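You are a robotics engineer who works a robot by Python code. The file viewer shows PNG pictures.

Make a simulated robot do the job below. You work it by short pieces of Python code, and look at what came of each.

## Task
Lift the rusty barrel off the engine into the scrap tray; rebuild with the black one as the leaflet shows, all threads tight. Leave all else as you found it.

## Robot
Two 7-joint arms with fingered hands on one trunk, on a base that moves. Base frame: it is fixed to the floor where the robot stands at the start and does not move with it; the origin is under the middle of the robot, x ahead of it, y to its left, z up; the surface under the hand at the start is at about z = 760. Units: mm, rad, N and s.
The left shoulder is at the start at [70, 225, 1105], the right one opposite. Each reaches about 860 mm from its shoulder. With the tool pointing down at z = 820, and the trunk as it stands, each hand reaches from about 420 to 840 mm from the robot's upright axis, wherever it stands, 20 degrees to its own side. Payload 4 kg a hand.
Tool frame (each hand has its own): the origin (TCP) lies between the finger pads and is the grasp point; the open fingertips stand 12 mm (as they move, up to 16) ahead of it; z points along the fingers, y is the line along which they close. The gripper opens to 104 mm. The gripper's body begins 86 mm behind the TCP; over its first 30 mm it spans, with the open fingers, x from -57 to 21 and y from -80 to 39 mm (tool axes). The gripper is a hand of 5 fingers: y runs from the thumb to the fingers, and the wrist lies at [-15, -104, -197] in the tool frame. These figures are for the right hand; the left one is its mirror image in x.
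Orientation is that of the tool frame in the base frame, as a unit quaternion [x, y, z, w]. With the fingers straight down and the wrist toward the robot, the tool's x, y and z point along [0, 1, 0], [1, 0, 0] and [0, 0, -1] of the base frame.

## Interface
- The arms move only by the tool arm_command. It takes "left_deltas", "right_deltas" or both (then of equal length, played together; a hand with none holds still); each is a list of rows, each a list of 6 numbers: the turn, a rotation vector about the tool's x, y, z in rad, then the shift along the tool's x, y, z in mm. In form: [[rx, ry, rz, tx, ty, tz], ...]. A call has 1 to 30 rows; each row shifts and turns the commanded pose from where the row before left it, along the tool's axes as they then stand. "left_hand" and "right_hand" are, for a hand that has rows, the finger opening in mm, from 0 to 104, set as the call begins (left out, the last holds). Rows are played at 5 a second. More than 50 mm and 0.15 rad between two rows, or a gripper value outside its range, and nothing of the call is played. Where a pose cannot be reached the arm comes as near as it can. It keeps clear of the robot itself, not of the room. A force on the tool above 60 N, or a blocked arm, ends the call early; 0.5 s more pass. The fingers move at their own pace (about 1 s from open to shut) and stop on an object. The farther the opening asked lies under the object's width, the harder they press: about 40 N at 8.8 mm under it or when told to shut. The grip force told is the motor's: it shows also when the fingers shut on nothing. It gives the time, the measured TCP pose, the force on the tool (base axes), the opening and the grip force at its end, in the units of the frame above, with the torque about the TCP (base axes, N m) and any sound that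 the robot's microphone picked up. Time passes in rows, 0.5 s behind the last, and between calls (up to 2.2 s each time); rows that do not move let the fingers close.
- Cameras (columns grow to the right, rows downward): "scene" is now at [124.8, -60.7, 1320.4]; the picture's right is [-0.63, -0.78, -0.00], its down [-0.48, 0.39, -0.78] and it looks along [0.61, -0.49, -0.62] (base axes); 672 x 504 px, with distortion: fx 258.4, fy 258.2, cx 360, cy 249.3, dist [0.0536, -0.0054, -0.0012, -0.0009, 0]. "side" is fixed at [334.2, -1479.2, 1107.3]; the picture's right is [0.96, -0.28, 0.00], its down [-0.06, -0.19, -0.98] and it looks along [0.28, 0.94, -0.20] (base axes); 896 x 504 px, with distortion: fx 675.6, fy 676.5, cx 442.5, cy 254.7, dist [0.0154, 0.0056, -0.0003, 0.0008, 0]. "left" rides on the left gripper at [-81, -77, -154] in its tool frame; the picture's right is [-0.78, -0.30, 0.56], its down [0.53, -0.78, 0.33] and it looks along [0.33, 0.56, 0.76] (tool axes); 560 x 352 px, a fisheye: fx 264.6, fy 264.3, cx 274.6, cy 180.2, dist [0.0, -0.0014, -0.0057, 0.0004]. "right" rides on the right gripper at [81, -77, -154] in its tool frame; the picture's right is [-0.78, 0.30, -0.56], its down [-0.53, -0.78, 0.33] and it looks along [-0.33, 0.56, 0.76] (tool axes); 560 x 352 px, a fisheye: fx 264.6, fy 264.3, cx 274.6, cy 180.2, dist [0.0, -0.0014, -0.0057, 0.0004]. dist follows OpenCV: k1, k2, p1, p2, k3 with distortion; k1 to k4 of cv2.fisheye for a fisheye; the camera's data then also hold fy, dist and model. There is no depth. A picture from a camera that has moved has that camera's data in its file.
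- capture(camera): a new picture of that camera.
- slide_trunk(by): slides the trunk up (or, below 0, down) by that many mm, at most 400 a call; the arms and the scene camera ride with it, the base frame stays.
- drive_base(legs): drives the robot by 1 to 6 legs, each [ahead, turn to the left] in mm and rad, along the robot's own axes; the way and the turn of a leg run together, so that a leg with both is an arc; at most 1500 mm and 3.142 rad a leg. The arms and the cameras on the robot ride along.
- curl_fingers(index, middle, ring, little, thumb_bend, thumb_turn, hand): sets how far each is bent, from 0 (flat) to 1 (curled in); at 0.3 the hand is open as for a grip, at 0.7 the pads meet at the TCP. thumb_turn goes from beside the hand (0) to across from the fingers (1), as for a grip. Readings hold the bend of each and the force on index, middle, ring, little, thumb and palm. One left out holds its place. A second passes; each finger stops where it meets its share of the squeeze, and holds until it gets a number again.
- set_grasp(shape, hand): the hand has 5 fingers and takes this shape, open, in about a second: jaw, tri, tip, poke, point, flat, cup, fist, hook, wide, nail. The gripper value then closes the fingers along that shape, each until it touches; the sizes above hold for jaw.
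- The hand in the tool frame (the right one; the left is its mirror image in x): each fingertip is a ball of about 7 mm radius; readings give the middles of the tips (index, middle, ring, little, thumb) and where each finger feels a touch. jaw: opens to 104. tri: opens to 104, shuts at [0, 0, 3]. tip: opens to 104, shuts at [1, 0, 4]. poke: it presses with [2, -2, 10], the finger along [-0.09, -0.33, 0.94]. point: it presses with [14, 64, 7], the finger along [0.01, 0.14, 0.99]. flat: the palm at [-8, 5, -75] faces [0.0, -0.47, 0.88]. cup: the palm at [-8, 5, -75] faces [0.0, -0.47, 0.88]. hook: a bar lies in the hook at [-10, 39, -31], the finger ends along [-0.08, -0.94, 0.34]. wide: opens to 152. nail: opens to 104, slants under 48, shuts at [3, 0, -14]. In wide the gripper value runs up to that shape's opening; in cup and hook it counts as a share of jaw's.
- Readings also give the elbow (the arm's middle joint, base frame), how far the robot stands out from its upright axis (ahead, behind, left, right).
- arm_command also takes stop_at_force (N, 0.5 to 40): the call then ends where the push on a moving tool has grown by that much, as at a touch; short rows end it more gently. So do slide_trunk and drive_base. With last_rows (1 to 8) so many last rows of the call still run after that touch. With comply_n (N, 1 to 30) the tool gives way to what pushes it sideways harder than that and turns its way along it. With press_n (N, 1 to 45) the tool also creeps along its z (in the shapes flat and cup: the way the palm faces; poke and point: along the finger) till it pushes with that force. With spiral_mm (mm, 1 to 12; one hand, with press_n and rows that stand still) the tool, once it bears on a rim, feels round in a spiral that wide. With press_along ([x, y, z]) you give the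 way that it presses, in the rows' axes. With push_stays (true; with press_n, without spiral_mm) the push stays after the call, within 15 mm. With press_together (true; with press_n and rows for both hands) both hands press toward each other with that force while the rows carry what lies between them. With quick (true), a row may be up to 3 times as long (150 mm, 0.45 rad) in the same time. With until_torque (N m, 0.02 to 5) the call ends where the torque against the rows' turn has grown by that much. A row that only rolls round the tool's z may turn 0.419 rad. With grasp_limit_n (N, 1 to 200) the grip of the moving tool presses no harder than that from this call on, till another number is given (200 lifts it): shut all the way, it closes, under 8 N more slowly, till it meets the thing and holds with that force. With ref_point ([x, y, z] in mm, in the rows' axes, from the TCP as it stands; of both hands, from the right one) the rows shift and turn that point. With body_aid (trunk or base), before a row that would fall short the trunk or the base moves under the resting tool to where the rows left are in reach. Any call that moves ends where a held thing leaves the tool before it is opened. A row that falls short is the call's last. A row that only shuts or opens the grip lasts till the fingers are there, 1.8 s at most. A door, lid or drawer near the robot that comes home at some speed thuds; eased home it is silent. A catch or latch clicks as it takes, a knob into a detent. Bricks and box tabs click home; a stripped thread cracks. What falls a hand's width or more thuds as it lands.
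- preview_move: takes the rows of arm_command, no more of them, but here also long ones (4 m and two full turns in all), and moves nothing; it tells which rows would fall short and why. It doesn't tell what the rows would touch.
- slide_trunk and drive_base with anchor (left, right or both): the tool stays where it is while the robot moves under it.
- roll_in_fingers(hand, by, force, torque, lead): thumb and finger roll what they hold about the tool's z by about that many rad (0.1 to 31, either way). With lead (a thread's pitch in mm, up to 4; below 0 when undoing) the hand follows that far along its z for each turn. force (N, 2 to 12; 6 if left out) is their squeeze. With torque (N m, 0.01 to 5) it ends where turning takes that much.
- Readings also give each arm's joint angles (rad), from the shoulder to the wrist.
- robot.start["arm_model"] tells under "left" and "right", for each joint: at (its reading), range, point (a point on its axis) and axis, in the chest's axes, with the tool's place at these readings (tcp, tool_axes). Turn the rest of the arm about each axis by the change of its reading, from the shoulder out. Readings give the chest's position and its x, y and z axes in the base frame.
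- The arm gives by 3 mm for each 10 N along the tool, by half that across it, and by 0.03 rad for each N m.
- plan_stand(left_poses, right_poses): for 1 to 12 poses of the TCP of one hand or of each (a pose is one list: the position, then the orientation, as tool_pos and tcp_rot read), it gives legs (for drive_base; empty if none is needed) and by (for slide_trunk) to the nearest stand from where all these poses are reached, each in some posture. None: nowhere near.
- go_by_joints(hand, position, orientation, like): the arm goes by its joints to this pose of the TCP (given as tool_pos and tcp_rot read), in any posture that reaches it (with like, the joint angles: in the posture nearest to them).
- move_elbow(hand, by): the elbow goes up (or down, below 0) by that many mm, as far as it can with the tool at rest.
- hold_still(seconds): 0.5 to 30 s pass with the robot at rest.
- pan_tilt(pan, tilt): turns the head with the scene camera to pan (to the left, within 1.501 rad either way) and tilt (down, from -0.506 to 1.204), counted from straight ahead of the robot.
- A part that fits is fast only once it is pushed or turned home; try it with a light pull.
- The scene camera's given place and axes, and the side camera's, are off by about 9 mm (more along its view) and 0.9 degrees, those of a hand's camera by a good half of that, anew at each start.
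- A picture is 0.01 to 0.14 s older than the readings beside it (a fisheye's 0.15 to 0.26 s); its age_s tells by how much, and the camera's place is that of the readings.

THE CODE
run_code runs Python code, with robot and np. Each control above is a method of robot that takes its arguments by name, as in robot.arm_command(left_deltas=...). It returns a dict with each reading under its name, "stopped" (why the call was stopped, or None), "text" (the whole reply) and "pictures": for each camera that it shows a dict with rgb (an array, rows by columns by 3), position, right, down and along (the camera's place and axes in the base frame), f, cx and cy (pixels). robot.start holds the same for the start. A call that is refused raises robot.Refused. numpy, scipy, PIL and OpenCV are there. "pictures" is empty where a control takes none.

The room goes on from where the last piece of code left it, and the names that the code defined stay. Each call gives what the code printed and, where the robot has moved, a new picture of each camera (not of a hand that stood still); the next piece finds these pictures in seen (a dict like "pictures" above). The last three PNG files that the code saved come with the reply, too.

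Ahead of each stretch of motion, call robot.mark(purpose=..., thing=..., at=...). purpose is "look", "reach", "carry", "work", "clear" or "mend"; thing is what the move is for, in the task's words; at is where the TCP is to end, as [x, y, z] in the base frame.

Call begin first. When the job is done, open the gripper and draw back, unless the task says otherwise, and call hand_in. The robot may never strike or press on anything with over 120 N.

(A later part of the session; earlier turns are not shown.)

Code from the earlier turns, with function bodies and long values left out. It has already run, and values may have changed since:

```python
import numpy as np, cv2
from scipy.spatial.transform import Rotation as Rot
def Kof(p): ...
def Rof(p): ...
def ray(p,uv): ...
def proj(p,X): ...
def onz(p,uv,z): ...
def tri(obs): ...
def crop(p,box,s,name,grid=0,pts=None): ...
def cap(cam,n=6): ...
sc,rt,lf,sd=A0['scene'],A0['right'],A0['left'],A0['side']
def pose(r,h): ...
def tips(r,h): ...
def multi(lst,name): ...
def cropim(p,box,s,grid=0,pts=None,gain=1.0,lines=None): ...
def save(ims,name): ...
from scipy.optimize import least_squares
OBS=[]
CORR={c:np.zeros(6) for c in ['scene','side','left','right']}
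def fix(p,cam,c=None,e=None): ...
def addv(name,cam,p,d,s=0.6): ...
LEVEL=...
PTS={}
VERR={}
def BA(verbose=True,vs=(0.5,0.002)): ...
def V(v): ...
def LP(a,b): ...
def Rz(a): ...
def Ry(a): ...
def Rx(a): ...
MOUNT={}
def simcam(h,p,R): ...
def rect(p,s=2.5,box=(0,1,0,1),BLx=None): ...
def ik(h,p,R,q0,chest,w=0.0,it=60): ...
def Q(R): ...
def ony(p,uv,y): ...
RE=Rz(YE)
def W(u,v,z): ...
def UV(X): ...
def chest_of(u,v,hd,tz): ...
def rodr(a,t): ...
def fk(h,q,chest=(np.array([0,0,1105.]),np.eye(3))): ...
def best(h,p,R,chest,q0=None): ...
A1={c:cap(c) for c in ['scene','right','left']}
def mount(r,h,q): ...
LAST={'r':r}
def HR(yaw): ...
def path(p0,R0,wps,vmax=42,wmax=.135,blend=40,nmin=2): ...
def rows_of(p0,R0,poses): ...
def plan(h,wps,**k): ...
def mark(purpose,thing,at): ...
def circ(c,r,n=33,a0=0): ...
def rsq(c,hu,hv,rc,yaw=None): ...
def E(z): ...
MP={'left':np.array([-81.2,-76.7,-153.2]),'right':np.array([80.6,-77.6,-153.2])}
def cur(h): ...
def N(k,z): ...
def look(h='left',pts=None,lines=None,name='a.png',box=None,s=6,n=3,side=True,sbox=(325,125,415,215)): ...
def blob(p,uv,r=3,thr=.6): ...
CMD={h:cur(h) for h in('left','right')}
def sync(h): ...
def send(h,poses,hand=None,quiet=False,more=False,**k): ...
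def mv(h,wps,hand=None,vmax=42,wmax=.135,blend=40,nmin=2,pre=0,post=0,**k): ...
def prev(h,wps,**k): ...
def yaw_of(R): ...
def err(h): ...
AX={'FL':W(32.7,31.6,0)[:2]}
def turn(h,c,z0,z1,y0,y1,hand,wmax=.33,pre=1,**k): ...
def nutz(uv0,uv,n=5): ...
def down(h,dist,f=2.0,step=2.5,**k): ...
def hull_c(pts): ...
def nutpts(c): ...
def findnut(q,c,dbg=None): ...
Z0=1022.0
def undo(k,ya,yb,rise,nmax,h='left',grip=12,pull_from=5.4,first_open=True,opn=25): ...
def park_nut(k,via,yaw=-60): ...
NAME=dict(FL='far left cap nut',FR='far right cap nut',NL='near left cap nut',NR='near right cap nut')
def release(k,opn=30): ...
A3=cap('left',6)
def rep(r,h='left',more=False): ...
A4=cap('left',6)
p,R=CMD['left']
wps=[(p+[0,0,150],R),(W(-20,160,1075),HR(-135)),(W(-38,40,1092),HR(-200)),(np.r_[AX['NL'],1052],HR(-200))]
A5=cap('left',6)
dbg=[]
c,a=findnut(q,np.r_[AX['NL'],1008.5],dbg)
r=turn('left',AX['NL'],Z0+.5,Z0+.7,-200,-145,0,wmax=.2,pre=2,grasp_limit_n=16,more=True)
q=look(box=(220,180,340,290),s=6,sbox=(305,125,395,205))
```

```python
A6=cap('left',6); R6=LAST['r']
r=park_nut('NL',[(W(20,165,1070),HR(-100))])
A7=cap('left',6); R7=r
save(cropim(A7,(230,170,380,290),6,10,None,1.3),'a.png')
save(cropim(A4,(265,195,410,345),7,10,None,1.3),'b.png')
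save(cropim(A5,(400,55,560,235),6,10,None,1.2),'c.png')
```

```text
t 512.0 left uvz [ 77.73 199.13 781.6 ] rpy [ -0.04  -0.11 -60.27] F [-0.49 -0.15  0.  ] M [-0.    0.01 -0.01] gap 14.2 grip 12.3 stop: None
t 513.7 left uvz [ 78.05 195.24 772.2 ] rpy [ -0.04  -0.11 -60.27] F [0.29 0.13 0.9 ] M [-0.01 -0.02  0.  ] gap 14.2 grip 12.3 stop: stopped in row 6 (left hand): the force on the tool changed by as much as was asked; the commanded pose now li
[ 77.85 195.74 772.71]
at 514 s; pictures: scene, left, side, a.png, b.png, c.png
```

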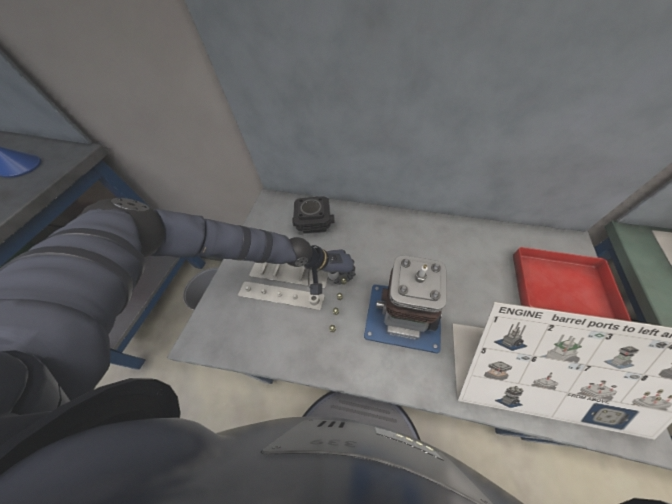

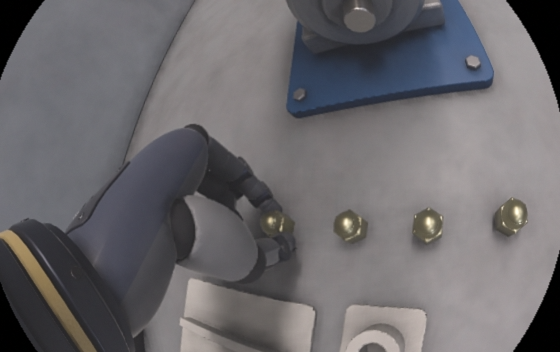

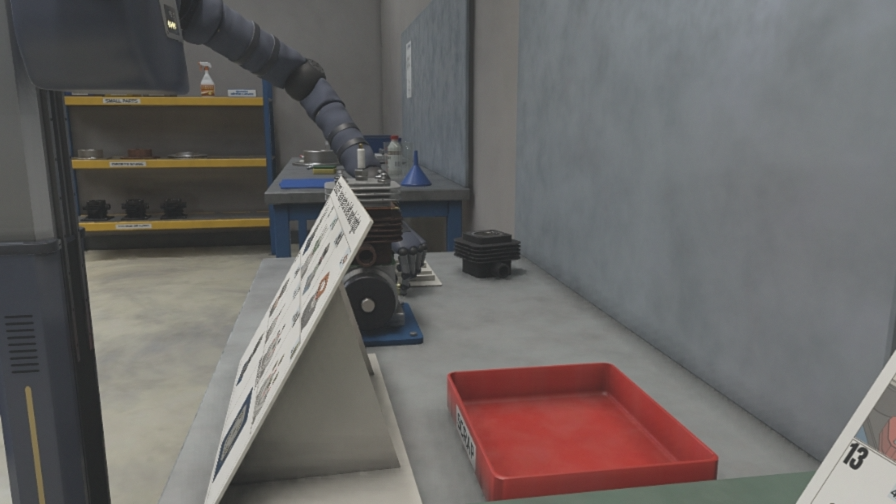

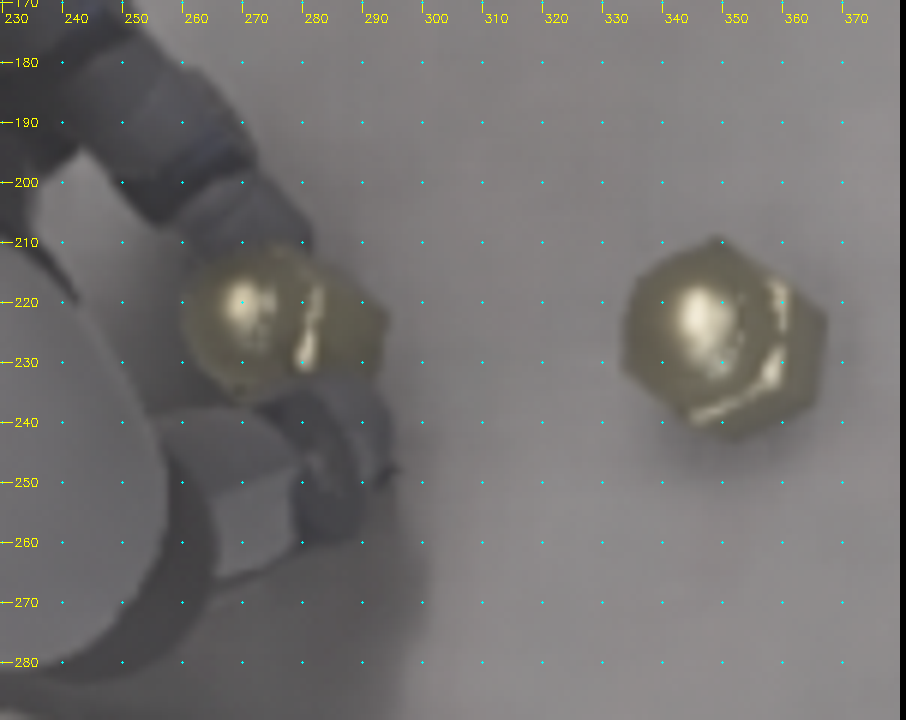

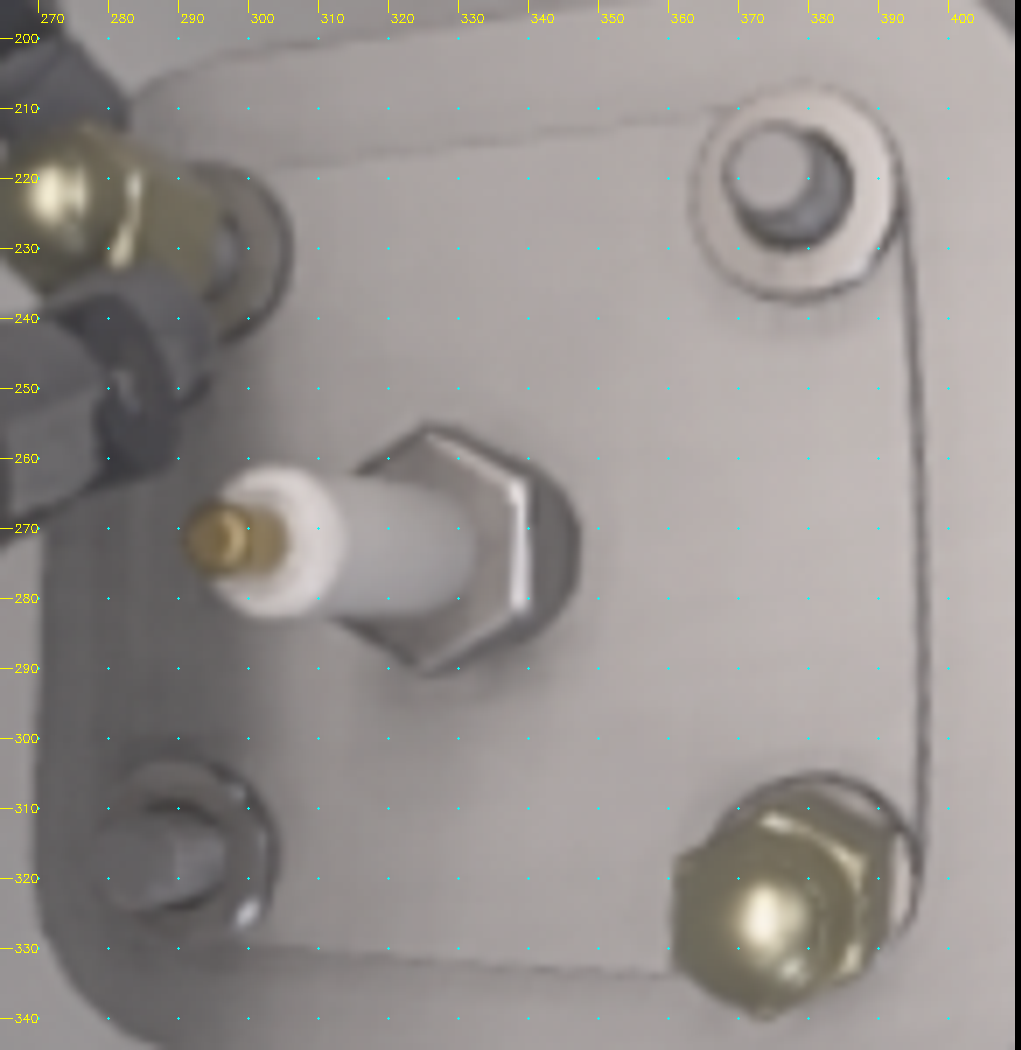

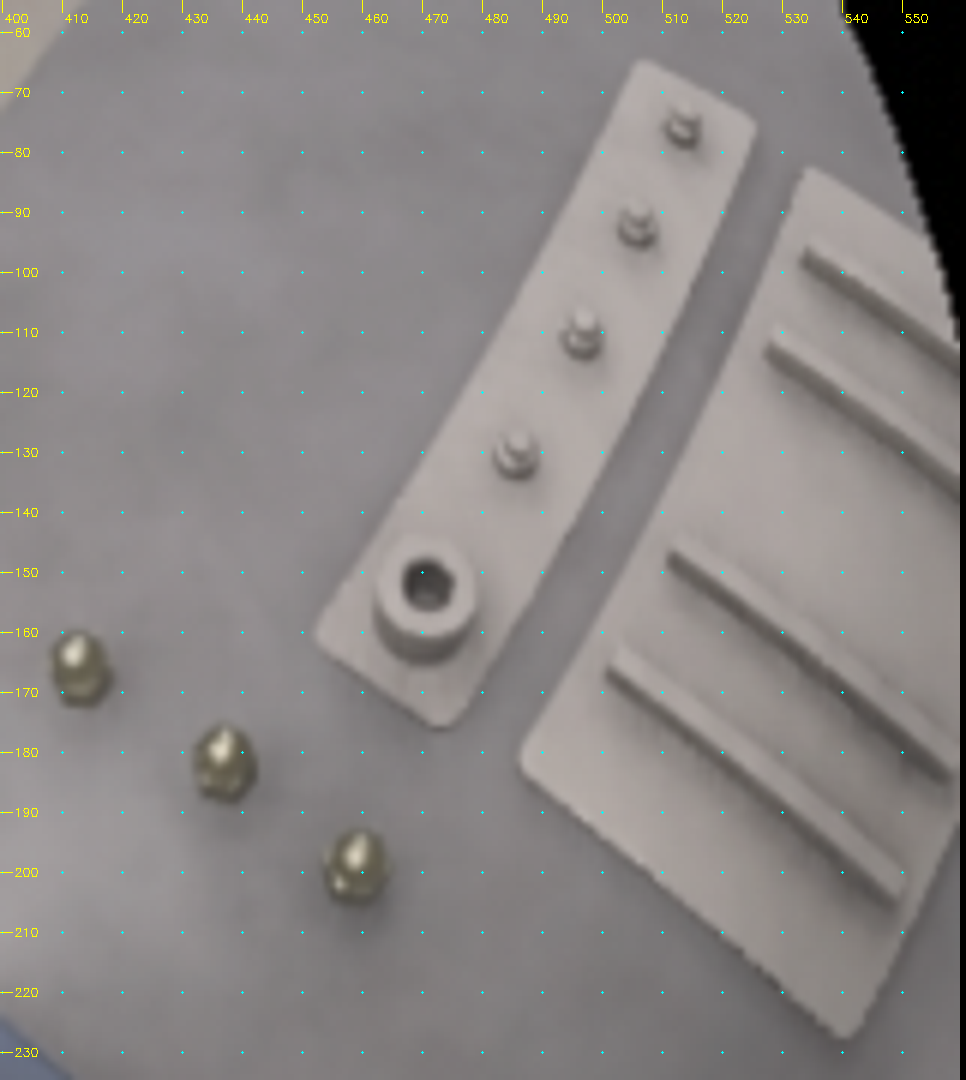

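```python
q3,q4,q5,q6,q7=[fix(a,'left') for a in(A3,A4,A5,A6,A7)]
save(cropim(q3,(255,105,460,305),5,10,None,1.2),'a.png')
save(cropim(q5,(245,200,450,352),5,10,None,1.2),'b.png')
save(cropim(q6,(200,215,415,340),5,10,None,1.2),'c.png')
for nm,q in zip('34567',(q3,q4,q5,q6,q7)):
    print(nm,{n:np.round(proj(q,PTS[n]),1).tolist() for n in('tip','sNL','sFL','sFR','sNR','sock')})
    print('  ',{n:blob(q,proj(q,PTS[n]),5,.5).round(1).tolist() for n in('sNL','sFL','sFR','sNR') if 10<proj(q,PTS[n])[0]<545 and 10<proj(q,PTS[n])[1]<340})
```

```text
3 {'tip': [286.7, 157.3], 'sNL': [399.1, 165.0], 'sFL': [446.5, 232.5], 'sFR': [350.5, 292.4], 'sNR': [316.2, 223.0], 'sock': [500.3, 131.1]}
   {'sNL': [397.0, 164.0], 'sFL': [445.1, 231.8], 'sFR': [349.2, 292.2], 'sNR': [318.4, 216.4]}
4 {'tip': [295.9, 274.4], 'sNL': [433.2, 330.9], 'sFL': [343.3, 331.9], 'sFR': [344.4, 222.6], 'sNR': [428.9, 211.0], 'sock': [373.7, 433.3]}
   {'sNL': [434.0, 329.9], 'sFL': [343.3, 327.3], 'sFR': [352.8, 222.1], 'sNR': [429.3, 209.2]}
5 {'tip': [259.6, 288.3], 'sNL': [376.2, 214.1], 'sFL': [439.1, 270.0], 'sFR': [356.4, 349.6], 'sNR': [305.6, 290.1], 'sock': [472.1, 151.3]}
   {'sNL': [374.9, 214.9], 'sFL': [437.6, 271.0], 'sNR': [294.5, 298.0]}
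6 {'tip': [202.0, 255.3], 'sNL': [406.3, 235.4], 'sFL': [389.4, 327.4], 'sFR': [287.3, 302.0], 'sNR': [303.5, 225.1], 'sock': [515.2, 291.4]}
   {'sNL': [404.9, 233.1], 'sFL': [391.1, 325.2], 'sFR': [285.7, 299.2], 'sNR': [304.1, 219.4]}
7 {'tip': [373.8, 537.2], 'sNL': [470.4, 60.9], 'sFL': [297.1, 94.6], 'sFR': [308.1, -12.6], 'sNR': [414.3, -43.5], 'sock': [367.6, 355.0]}
   {'sNL': [472.4, 60.8], 'sFL': [300.1, 95.1]}
at 514 s; pictures: a.png, b.png, c.png
```

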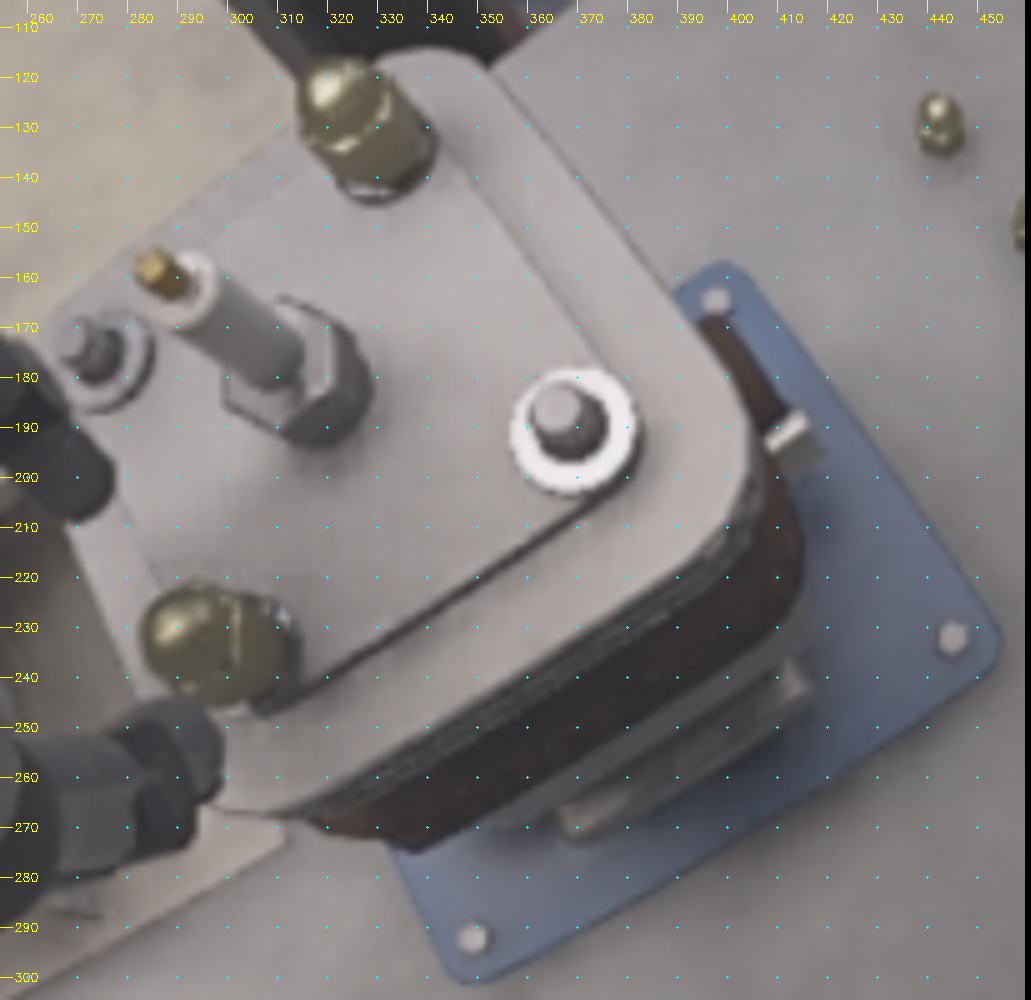

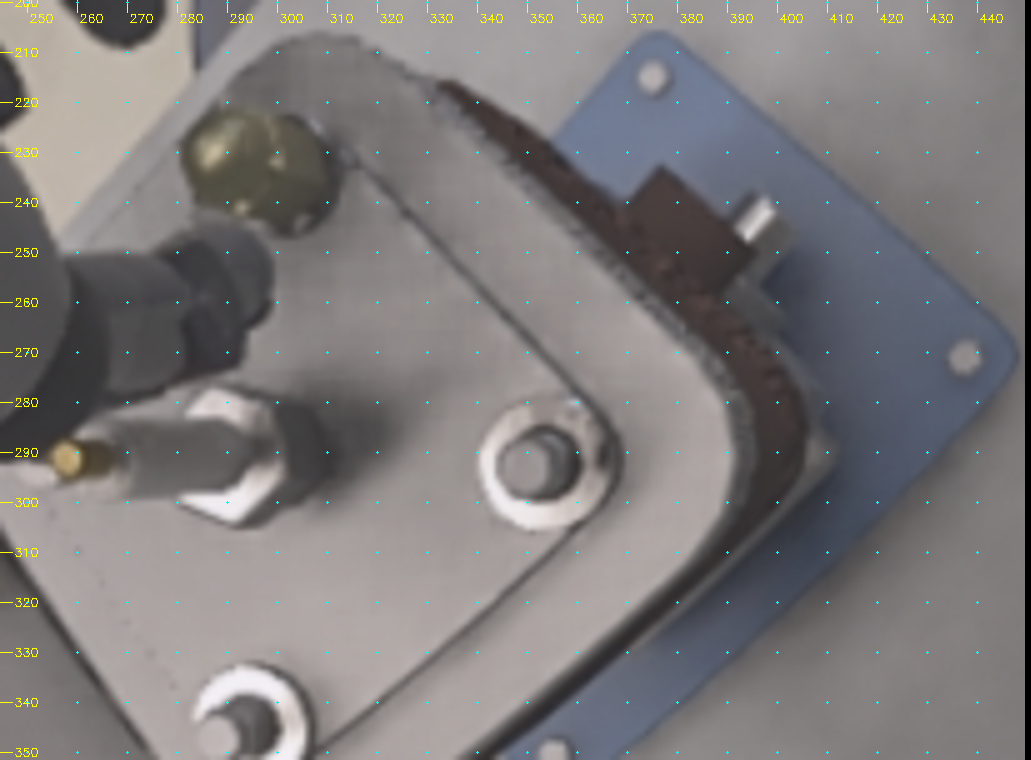

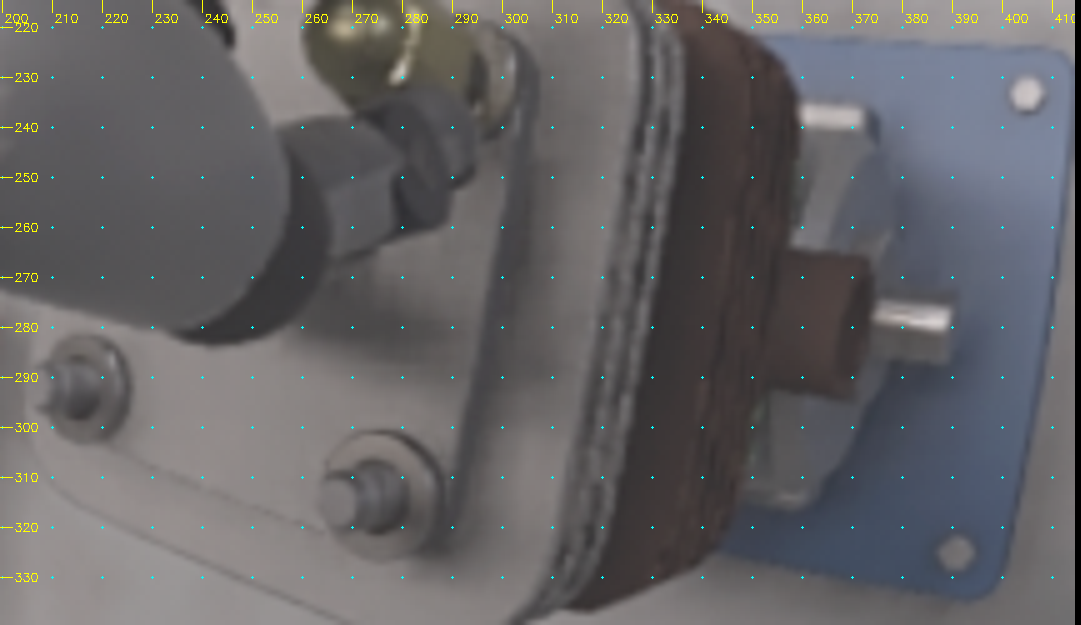

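```python
addv('lf3','left',A3,dict(tip=(284.8,158.2),sNL=(397.8,164.6),sFL=(445.1,232),sFR=(349.2,292.2),tFL=(365.5,186),wFL=(369,190.5),tNR=(269.5,172,1)))
addv('lf4','left',A4,dict(tip=(294.8,271.5),sNL=(434,329.9),sNR=(429.3,209.2),tNR=(374.6,218.3),wNR=(378.2,221.8),wFL=(290,315.7,1),tFL=(283,317.5,1)))
addv('lf5','left',A5,dict(tip=(257.9,291.2),sNL=(374.9,214.9),sFL=(437.6,271),tFL=(349.2,293),wFL=(353.3,292.7),tFR=(288.3,347),wFR=(294.5,344.5),sock=(470.8,151.8),p0=(485.7,130.2),p1=(496.6,110.8),p2=(505.8,92.4),p3=(513.4,75.9)))
addv('lf6','left',A6,dict(sNL=(404.9,233.1),sFL=(390.8,325.1),tFL=(267,315),wFL=(275.7,313.7),wFR=(216.3,292,1),tFR=(207.8,293,1)))
addv('lf7','left',A7,dict(sNL=(472.6,61.5,1),sFL=(299.8,94.5,1)))
addv('sc1','scene',A1['scene'],dict(p0=(294.5,296.6),p1=(278.8,294),p2=(262.9,291.4),p3=(247.4,288.8)))
addv('sc0','scene',sc,dict(p0=(237.2,352.7),p1=(212.5,365.2),p2=(185.6,378.4),p3=(155.5,393.3)))
addv('rt0','right',rt,dict(p0=(72.7,55.8),p1=(61.7,45.7),p2=(51.8,36.2),p3=(43,27.4)))
LEVEL+= [(['tFL','tFR','tNR'],.2),(['wFL','wFR','wNR'],.2),(['p0','p1','p2','p3'],.2)]
BA(False,vs=(.8,.002))
print(CORR['left'][:3],np.degrees(CORR['left'][3:]))
for k in('NL','FL','NR','FR','tip','tFL','tFR','tNR','wFL','wFR','wNR','sock','p0','p1','p2','p3','mNR','mFR','mNL','mFL','hNL','hNR','hFR','hFL'): print(k,UV(PTS[k]))
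for o in OBS:
    e=proj(V(o[0]),PTS[o[1]])-o[2]
    if np.linalg.norm(e)>2*o[3]: print('  res',o[0],o[1],e)
print({v:(RE.T@VERR[v][:3]).round(1).tolist() for v in VERR})
```

```text
[-1.98  1.72  3.31] [-0.58  0.46  0.33]
NL [ -34.05   32.51 1026.34]
FL [  31.64   32.38 1026.27]
NR [ -33.87  -33.41 1026.28]
FR [  31.87  -33.81 1026.26]
tip [  -0.3    -1.07 1062.31]
tFL [  32.81   31.76 1019.46]
tFR [  33.37  -33.46 1019.48]
tNR [ -34.04  -34.41 1019.44]
wFL [  32.88   31.62 1008.49]
wFR [  32.95  -34.11 1008.51]
wNR [ -34.15  -34.3  1008.5 ]
sock [  0.18 268.69 785.82]
p0 [  0.57 328.92 768.04]
p1 [  0.74 378.42 768.02]
p2 [  0.98 428.22 768.03]
p3 [  1.33 478.26 768.03]
mNR [ 46.7  249.22 763.68]
mFR [174.91 249.01 763.93]
mNL [ 45.9  497.18 763.47]
mFL [175.44 498.32 763.64]
hNL [255.15 375.06 847.6 ]
hNR [273.78 311.33 847.6 ]
hFR [337.51 329.92 847.6 ]
hFL [318.73 392.84 847.61]
  res lf6 sNL [1.32 0.93]
{'sc0': [0.0, 0.1, -0.1], 'rt0': [0.1, 0.1, 0.1], 'lf0': [-0.3, 0.2, 0.1], 'sd0': [0.0, 0.1, 0.0], 'sc1': [0.2, -0.1, 0.1], 'rt1': [0.2, -0.3, -0.0], 'lf1': [-0.1, -0.2, -0.0], 'lf2': [0.4, -0.1, 0.2], 'sd2': [0.0, -0.0, 0.0], 'lf3': [0.5, 0.3, -0.2], 'lf4': [-0.1, 1.1, -0.6], 'lf5': [-0.2, 1.0, -0.2], 'lf6': [-0.2, -0.7, 0.3], 'lf7': [0.5, -0.2, 0.4]}
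at 514 s; pictures: none, as the robot has not moved
```

```python
ST={'FL':(32.5,32.0),'FR':(32.6,-34.0),'NR':(-33.8,-34.1),'NL':(-33.8,32.0)}
WN=dict(FL='far left washer',FR='far right washer',NL='near left washer',NR='near right washer')
release('NL'); p,R=CMD['left']
mark('reach',WN['FL'],W(*ST['FL'],1005))
r=mv('left',[(p+[0,0,150],R),(W(55,150,1075),HR(-50)),(W(*ST['FL'],1085),HR(-45))],blend=50)
r=rep(robot.set_grasp(shape='nail',hand='left'),more=True); print(r['left_fingertips'])
r=mv('left',[(W(*ST['FL'],1040),HR(-45))],hand=28,vmax=14,more=True); print(err('left'),r['left_fingertips'])
q=look(pts=tips(r,'left')[[0,4]],box=(220,170,350,290),s=6,sbox=(340,120,420,200))
```

```text
t 518.1 left uvz [  33.57   31.37 1083.6 ] rpy [  0.2    0.16 -44.8 ] F [-0.1  -0.01  0.2 ] M [-0.03 -0.04  0.01] gap 28.9 grip 0.1 stop: None
t 519.0 left uvz [  33.45   31.56 1083.8 ] rpy [  0.25   0.26 -44.8 ] F [-0.08 -0.21  0.5 ] M [ 0.01 -0.01 -0.02] gap 101.3 grip 0.1 stop: None
    ff [0.1, 0.2, 0.0, 0.1, 0.0, 0.0] tips [-0.4, 58.0, 2.9] [0.4, -58.2, 2.3] q [1.484, 0.478, -1.63, 2.082, 0.935, -1.117, 0.974] elbow [ -33.15  428.85 1297.2 ] chest z 1324.7 []
[[-0.4, 58.0, 2.9], [8.2, -4.4, -46.6], [25.3, -7.3, -55.1], [36.6, -8.1, -62.9], [0.4, -58.2, 2.3]]
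t 520.5 left uvz [  33.35   32.45 1039.2 ] rpy [  0.25   0.26 -44.8 ] F [-0.07 -0.31  0.6 ] M [-0.03 -0.02  0.01] gap 31.6 grip 3.1 stop: None
    ff [0.0, 0.0, 0.0, 0.0, 0.0, 0.0] tips [-1.2, 20.4, -14.4] [-1.1, -24.9, -14.6] q [1.393, 0.469, -1.688, 2.049, 0.808, -1.07, 0.995] elbow [ -35.63  424.85 1271.9 ] chest z 1328.1 ['f: [3.665, -2.094]']
[ 0.59  0.12 -1.12] [[-1.2, 20.4, -14.4], [7.5, -3.5, -46.9], [25.3, -7.3, -55.1], [36.6, -8.1, -62.9], [-1.1, -24.9, -14.6]]
at 520 s; pictures: scene, left, side, a.png
```

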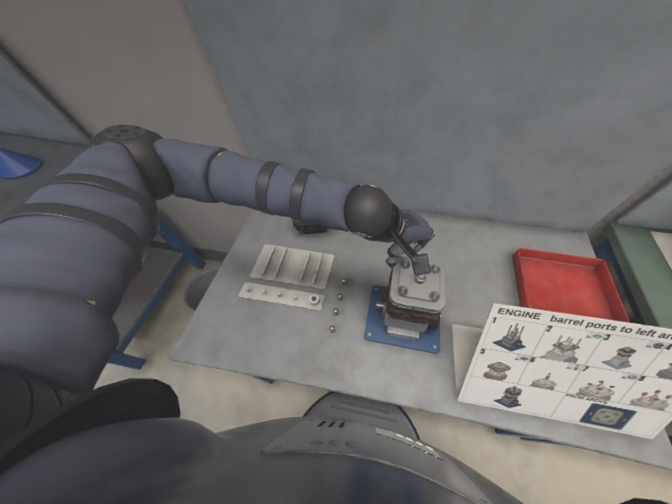

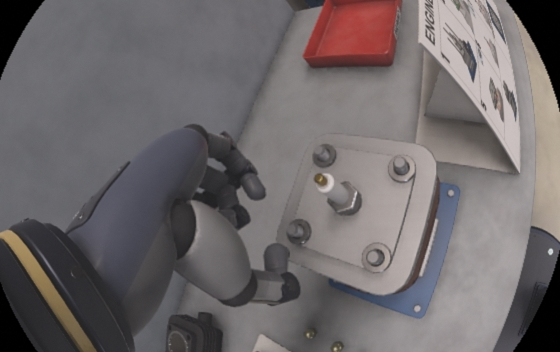

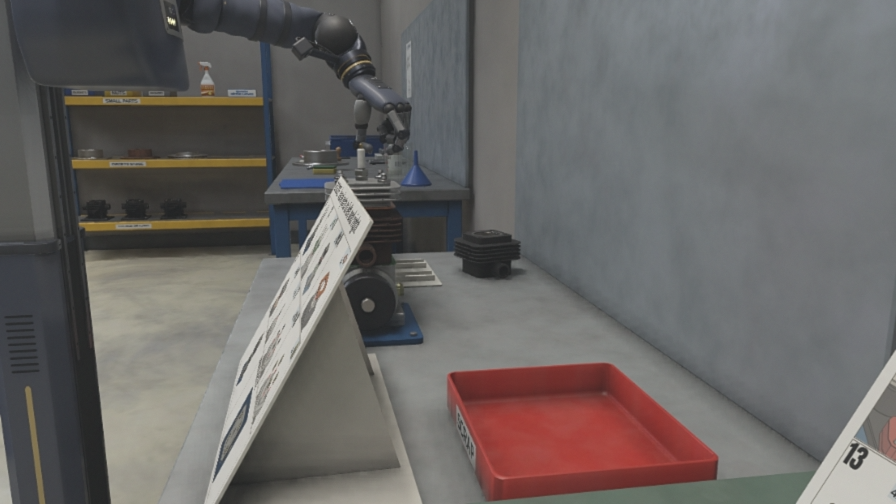

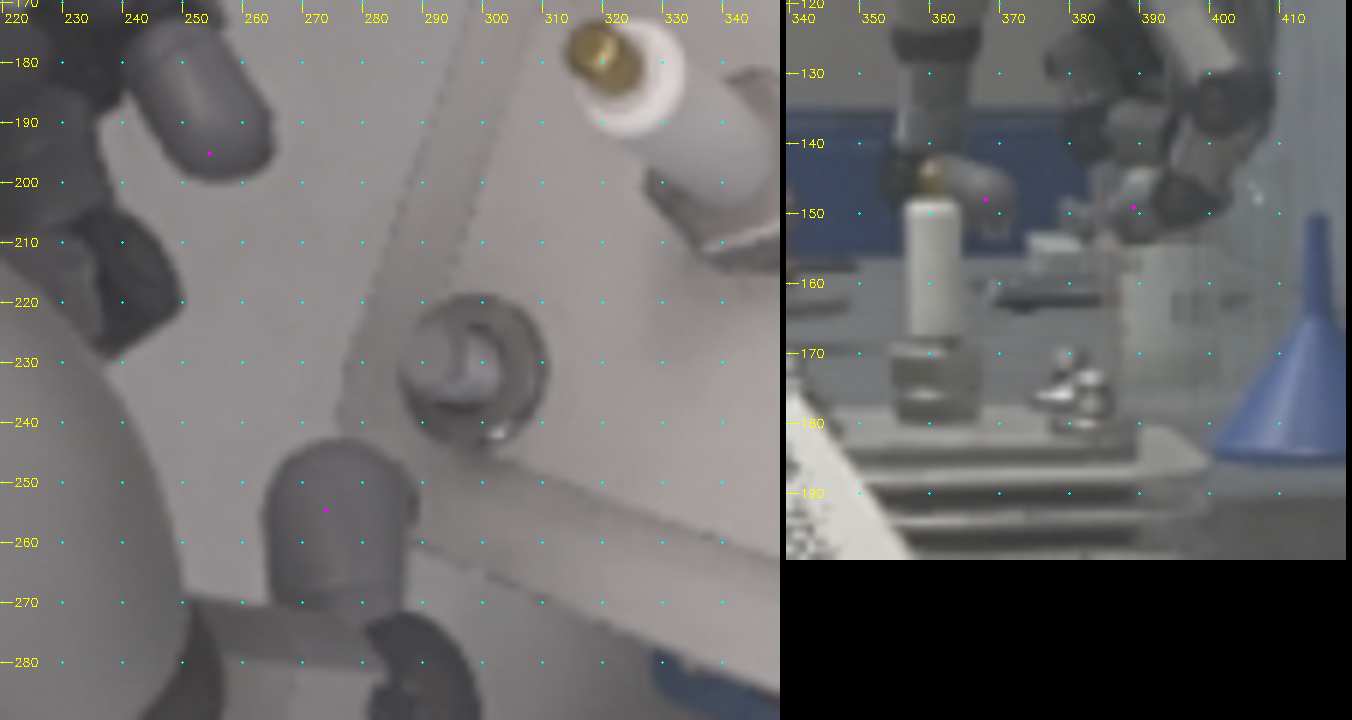

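```python
print(UV(onz(q,(298.5,231.3),1008.5)))
def over(c,yaw,z,off): R=HR(yaw); return np.r_[(np.array(c)[:2]-(R@np.r_[off[:2],0])[:2]),z],R
p,R=CMD['left']; CMD['left']=(p+.5*(cur('left')[0]-p),R)
r=mv('left',[over(W(32.6,31.8,0),-45,1004,np.array([-1.1,-1.5]))],hand=24,vmax=8,stop_at_force=3,more=True); print(err('left'))
q=look(pts=tips(r,'left')[[0,4]],box=(220,170,330,280),s=7,sbox=(345,140,415,200))
```

```text
[  30.55   30.86 1008.5 ]
t 522.4 left uvz [  33.48   31.26 1003.7 ] rpy [  0.25   0.26 -44.8 ] F [0.95 0.51 0.4 ] M [ 0.    0.   -0.04] gap 24.6 grip 0.0 stop: None
    ff [0.0, 0.0, 0.1, 0.0, 0.0, 0.0] tips [-3.5, 19.6, -13.6] [-2.8, -20.9, -15.2] q [1.318, 0.463, -1.719, 2.004, 0.723, -1.026, 0.995] elbow [ -43.34  421.79 1252.4 ] chest z 1328.0 ['f: [3.491, -2.269]']
[-0.15  0.23 -0.91]
at 522 s; pictures: scene, left, side, a.png
```

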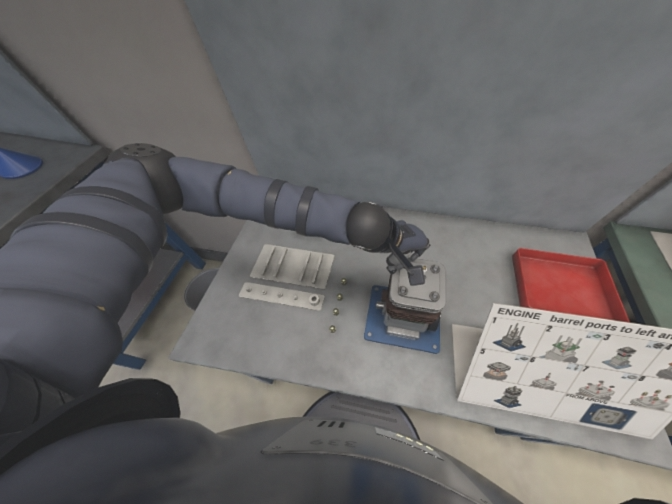

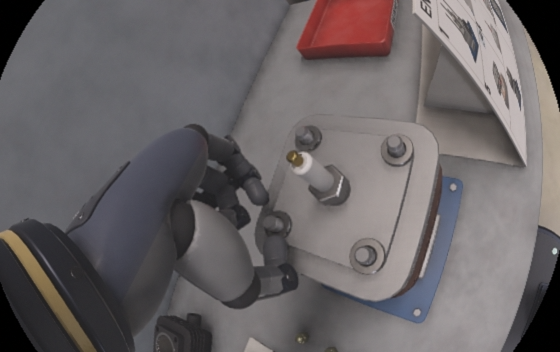

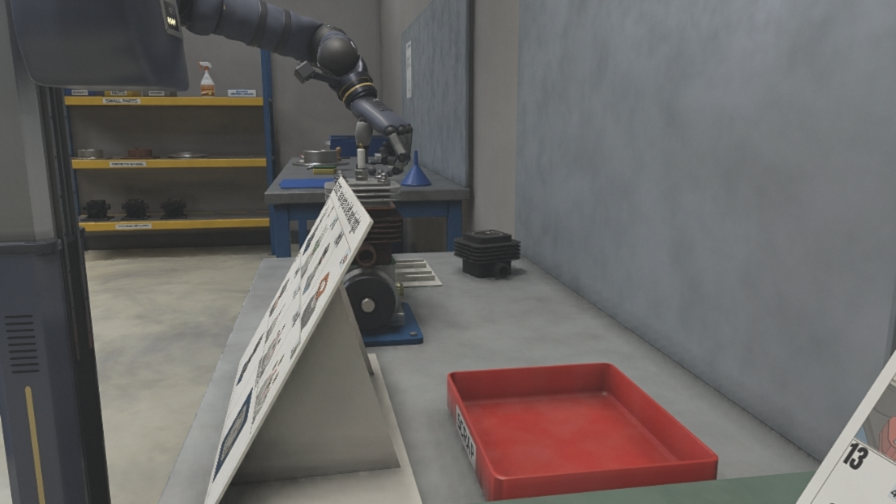

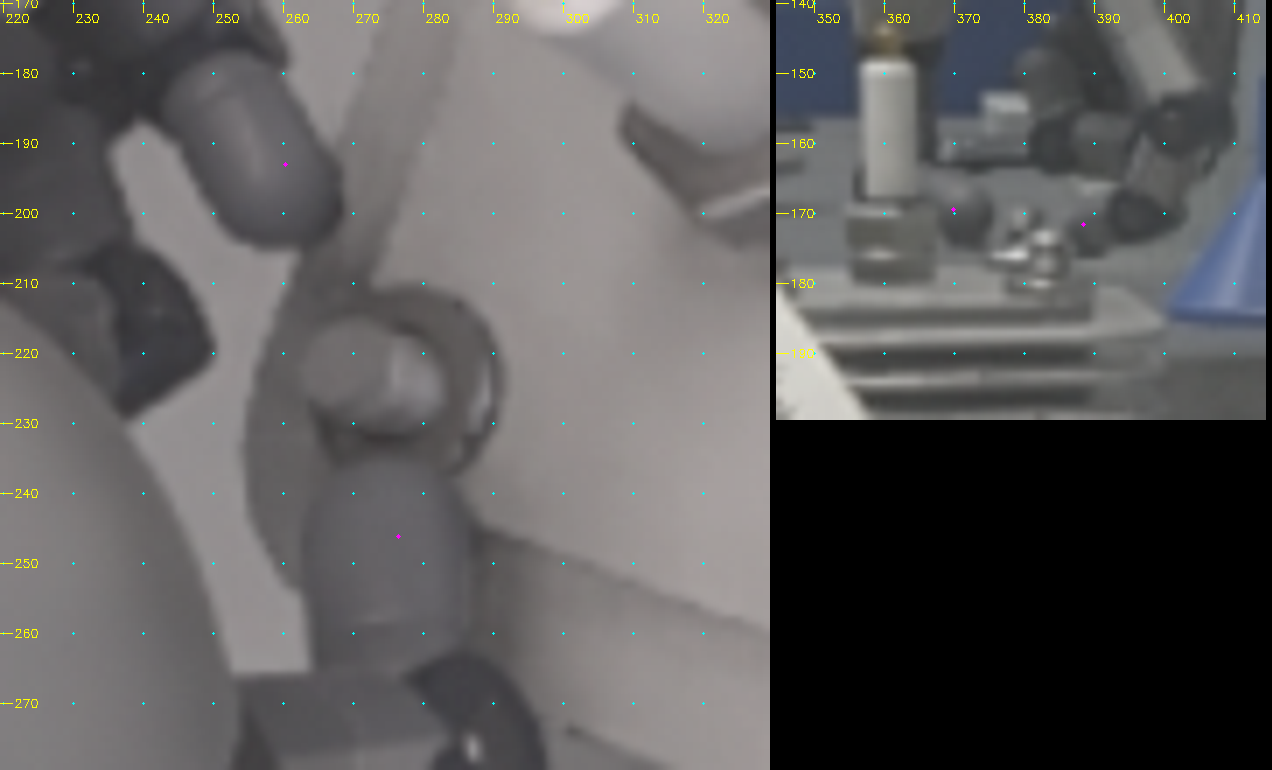

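```python
def intool(q,X,h='left'):
    qq=dict(q); R=Rof(q).T  # camera axes in base
    # tool pose that goes with this picture
    raw=q['raw'] if 'raw' in q else None
    return None
def toolpose(raw,h='left'):
    Rc=Rof(raw).T@MOUNT[h][1]; return raw['position']-Rc@MP[h],Rc
raw=cap('left',4); q=fix(raw,'left'); tp,tR=toolpose(raw)
for uv,z in(((278.5,224.3),1008.5),((267.8,221.5),1019.5)):
    X=onz(q,uv,z); print(UV(X),tR.T@(X-tp))
print(UV(tp))
for uv,z in(((258.7,196),-14.5),((274.6,246.5),-15)):
    d=tR.T@ray(q,uv); o=tR.T@(q['position']-tp); print(o+d*(z-o[2])/d[2])
L=[circ(W(*ST[k],1008.5),10.3) for k in ST]+[circ(W(*ST[k],1019.5),3.8) for k in ST]
save(cropim(q,(245,115,425,285),6,10,None,1.3,[proj(q,l) for l in L]),'a.png')
```

```text
[  27.99   30.9  1008.5 ] [-5.53 -4.27 -6.14]
[  28.87   31.43 1019.5 ] [ -4.55  -4.06 -17.14]
[  34.9    31.82 1002.34]
[ -2.83  17.92 -14.5 ]
[ -2.12 -20.43 -15.  ]
at 522 s; pictures: a.png
```

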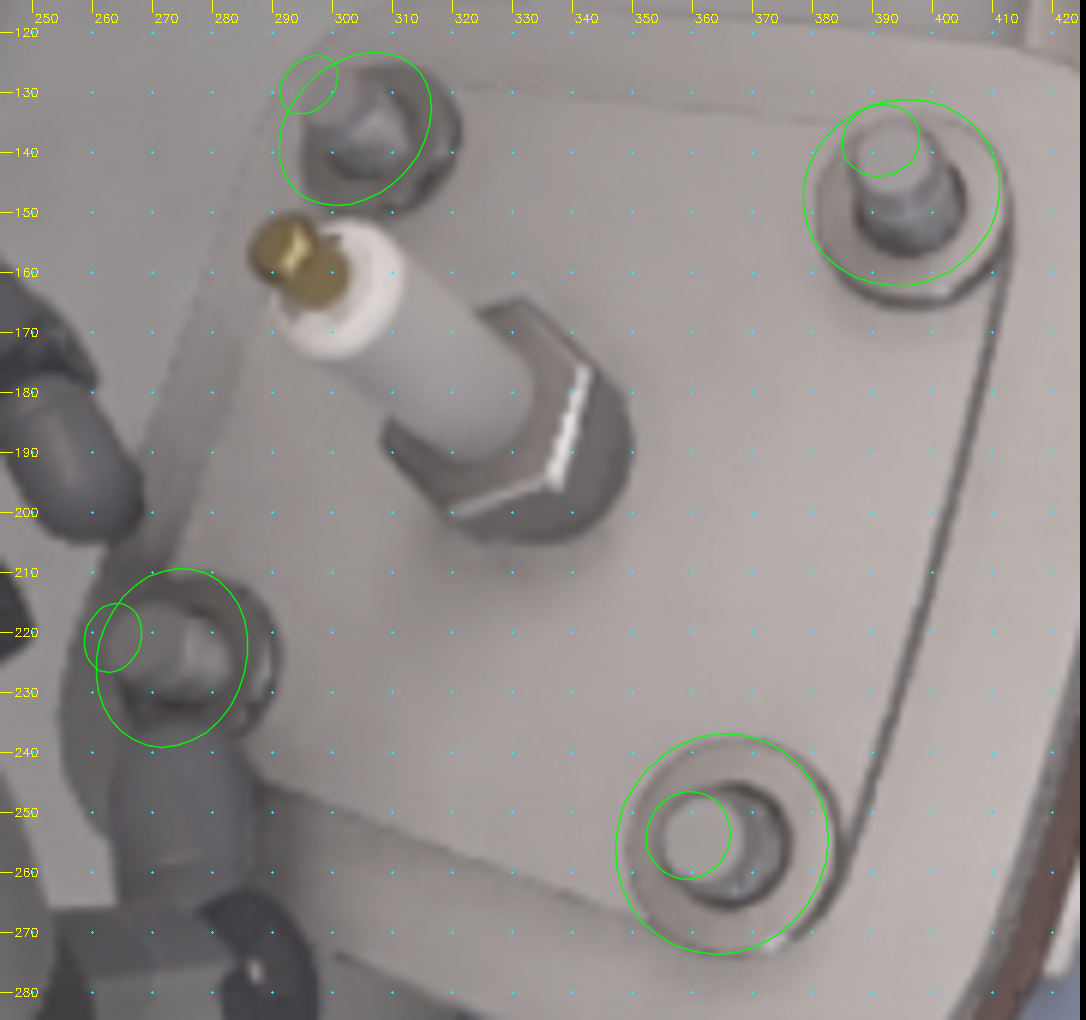

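```python
def pnp(raw,obs,h='left',sp=2.0,sr=.003):
    X=np.array([o[0] for o in obs]); U=np.array([o[1] for o in obs],float)
    f=lambda e:np.r_[((proj(fix(raw,h,None,e),X).reshape(-1,2)-U)/.6).ravel(),e[:3]/sp,e[3:]/sr]
    s=least_squares(f,np.zeros(6),x_scale=[1,1,1,.003,.003,.003]); e=s.x
    tp,tR=toolpose(raw,h); dR=Rot.from_rotvec(e[3:]).as_matrix(); c=fix(raw,h)['position']
    tp2=c+e[:3]+dR@(tp-c); print('pnp res',np.abs(s.fun[:-6]).max().round(1),'tool',UV(tp2),'shift',RE.T@(tp2-tp))
    return fix(raw,h,None,e),tp2,dR@tR
q,tp,tR=pnp(raw,[(W(*ST['FL'],1008.5),(277.7,224.3)),(W(*ST['FL'],1019.5),(267.8,221.5)),(W(*ST['NL'],1008.5),(365.7,255.8)),(W(*ST['NL'],1019.5),(361,254.5)),(W(*ST['NR'],1008.5),(396.3,149.3)),(W(*ST['NR'],1019.5),(392.3,141.3)),(W(*ST['FR'],1008.5),(307.5,137.5)),(PTS['tip'],(291.8,155.7))])
print(tR.T@(W(*ST['FL'],1008.5)-tp), UV(CMD['left'][0]))
```

```text
pnp res 1.6 tool [  34.79   32.29 1007.1 ] shift [-0.11  0.47  4.76]
[-1.82 -1.43 -1.4 ] [  34.44   31.52 1004.  ]
at 522 s; pictures: none, as the robot has not moved
```

```python
print(raw['age_s'])
r=rep(robot.hold_still(seconds=0.5),more=True)
raw=cap('left',4); q=fix(raw,'left'); print(UV(toolpose(raw)[0]),raw['age_s'])
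save(cropim(q,(245,115,425,285),5,10,None,1.3,[proj(q,l) for l in L]),'a.png')
```

```text
0.23
t 522.9 left uvz [  33.56   31.47 1003.9 ] rpy [  0.25   0.26 -44.8 ] F [0.08 1.12 0.4 ] M [ 0.01  0.   -0.01] gap 24.6 grip 0.0 stop: None
    ff [0.0, 0.0, 0.0, 0.0, 0.0, 0.0] tips [-3.5, 19.6, -13.6] [-2.8, -20.9, -15.2] q [1.319, 0.463, -1.719, 2.004, 0.723, -1.026, 0.995] elbow [ -43.34  421.79 1252.4 ] chest z 1328.0 []
[  35.05   32.01 1002.58] 0.206
at 523 s; pictures: scene, side, a.png
```

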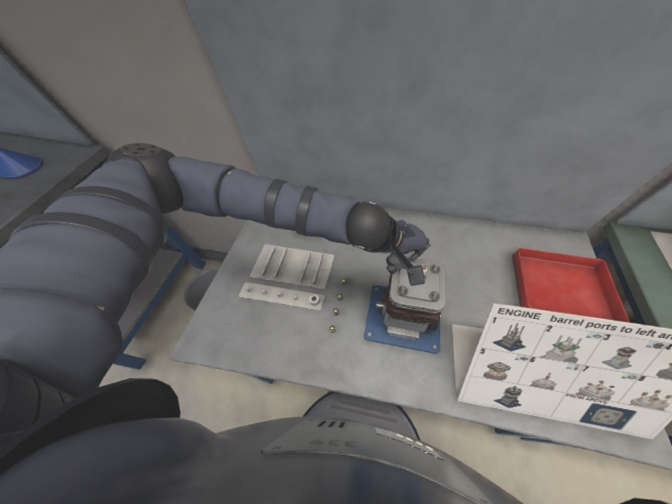

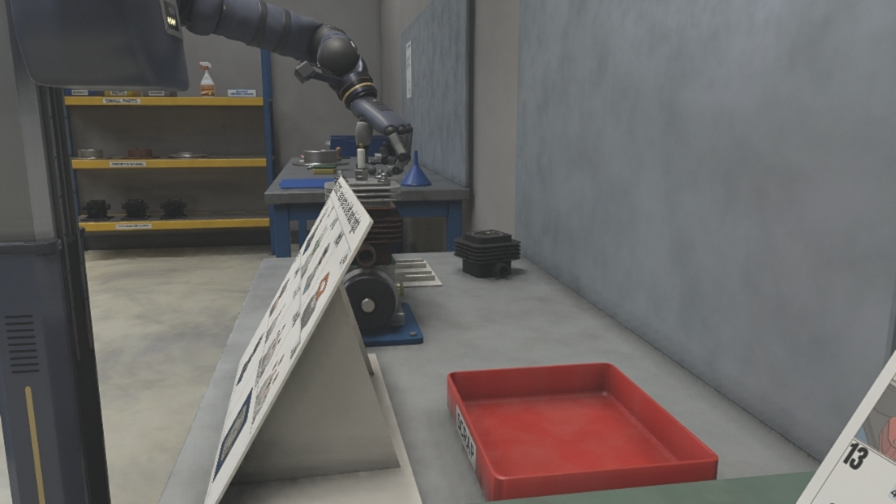

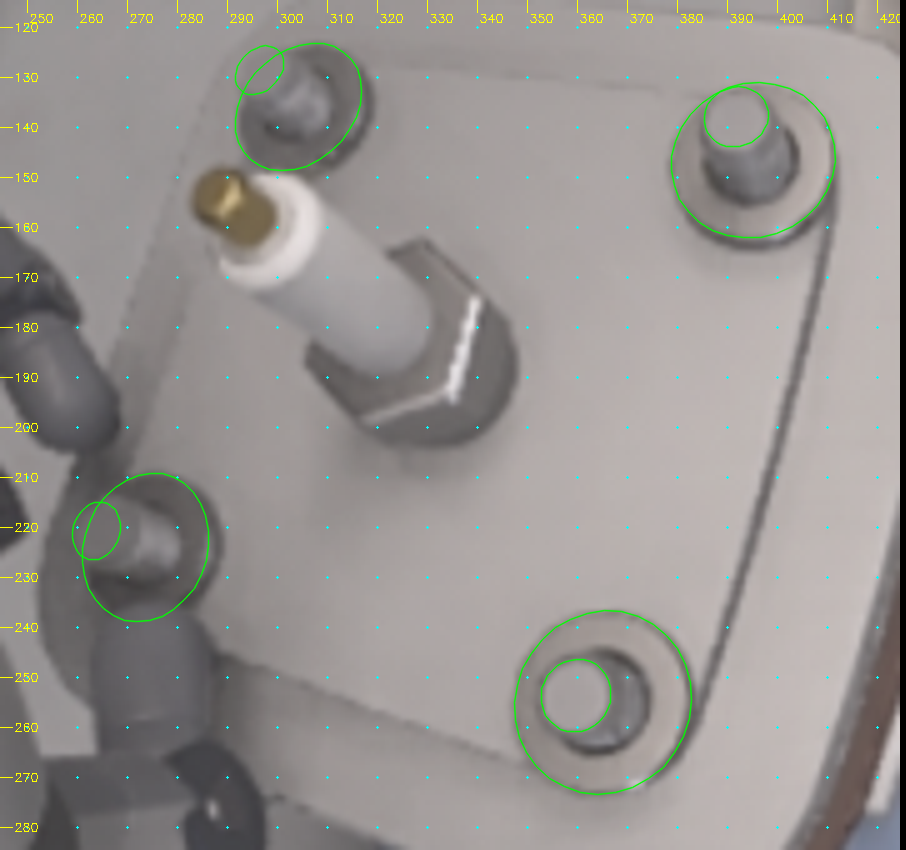

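```python
mark('reach',WN['FL'],W(*ST['FL'],999))
def raw_cmd(h,rows,hand=None,more=True,**k):
    a={h+'_deltas':[[float(x) for x in row] for row in rows]}
    if hand is not None: a[h+'_hand']=float(hand)
    r=rep(robot.arm_command(**a,**k),h,more); sync(h); return r
ZR=[0]*6
r=raw_cmd('left',[[0,0,0,1.2,-.5,0]]+[ZR]*4,press_n=3)
print(r['left_finger forces'],[l for l in r['text'].split('\n') if 'touch' in l])
q=look(box=(220,170,330,280),s=7,sbox=(345,140,415,200))
```

```text
t 524.2 left uvz [ 36.37  32.38 997.5 ] rpy [  0.25   0.26 -44.8 ] F [-0.07  0.6   2.8 ] M [ 0.01 -0.01  0.02] gap 24.7 grip 0.1 stop: None
    ff [0.1, 0.0, 0.1, 0.0, 2.1, 0.0] tips [-3.5, 19.6, -13.6] [-1.7, -19.9, -15.1] q [1.307, 0.464, -1.723, 1.993, 0.71, -1.018, 0.991] elbow [ -42.67  423.07 1246.5 ] chest z 1328.1 ['f: [3.491, -2.269]']
[0.1, 0.0, 0.1, 0.0, 2.1, 0.0] ['left_touch: [-, -, -, -, [-3.0, -14.8, -7.6]]']
at 524 s; pictures: scene, left, side, a.png
```

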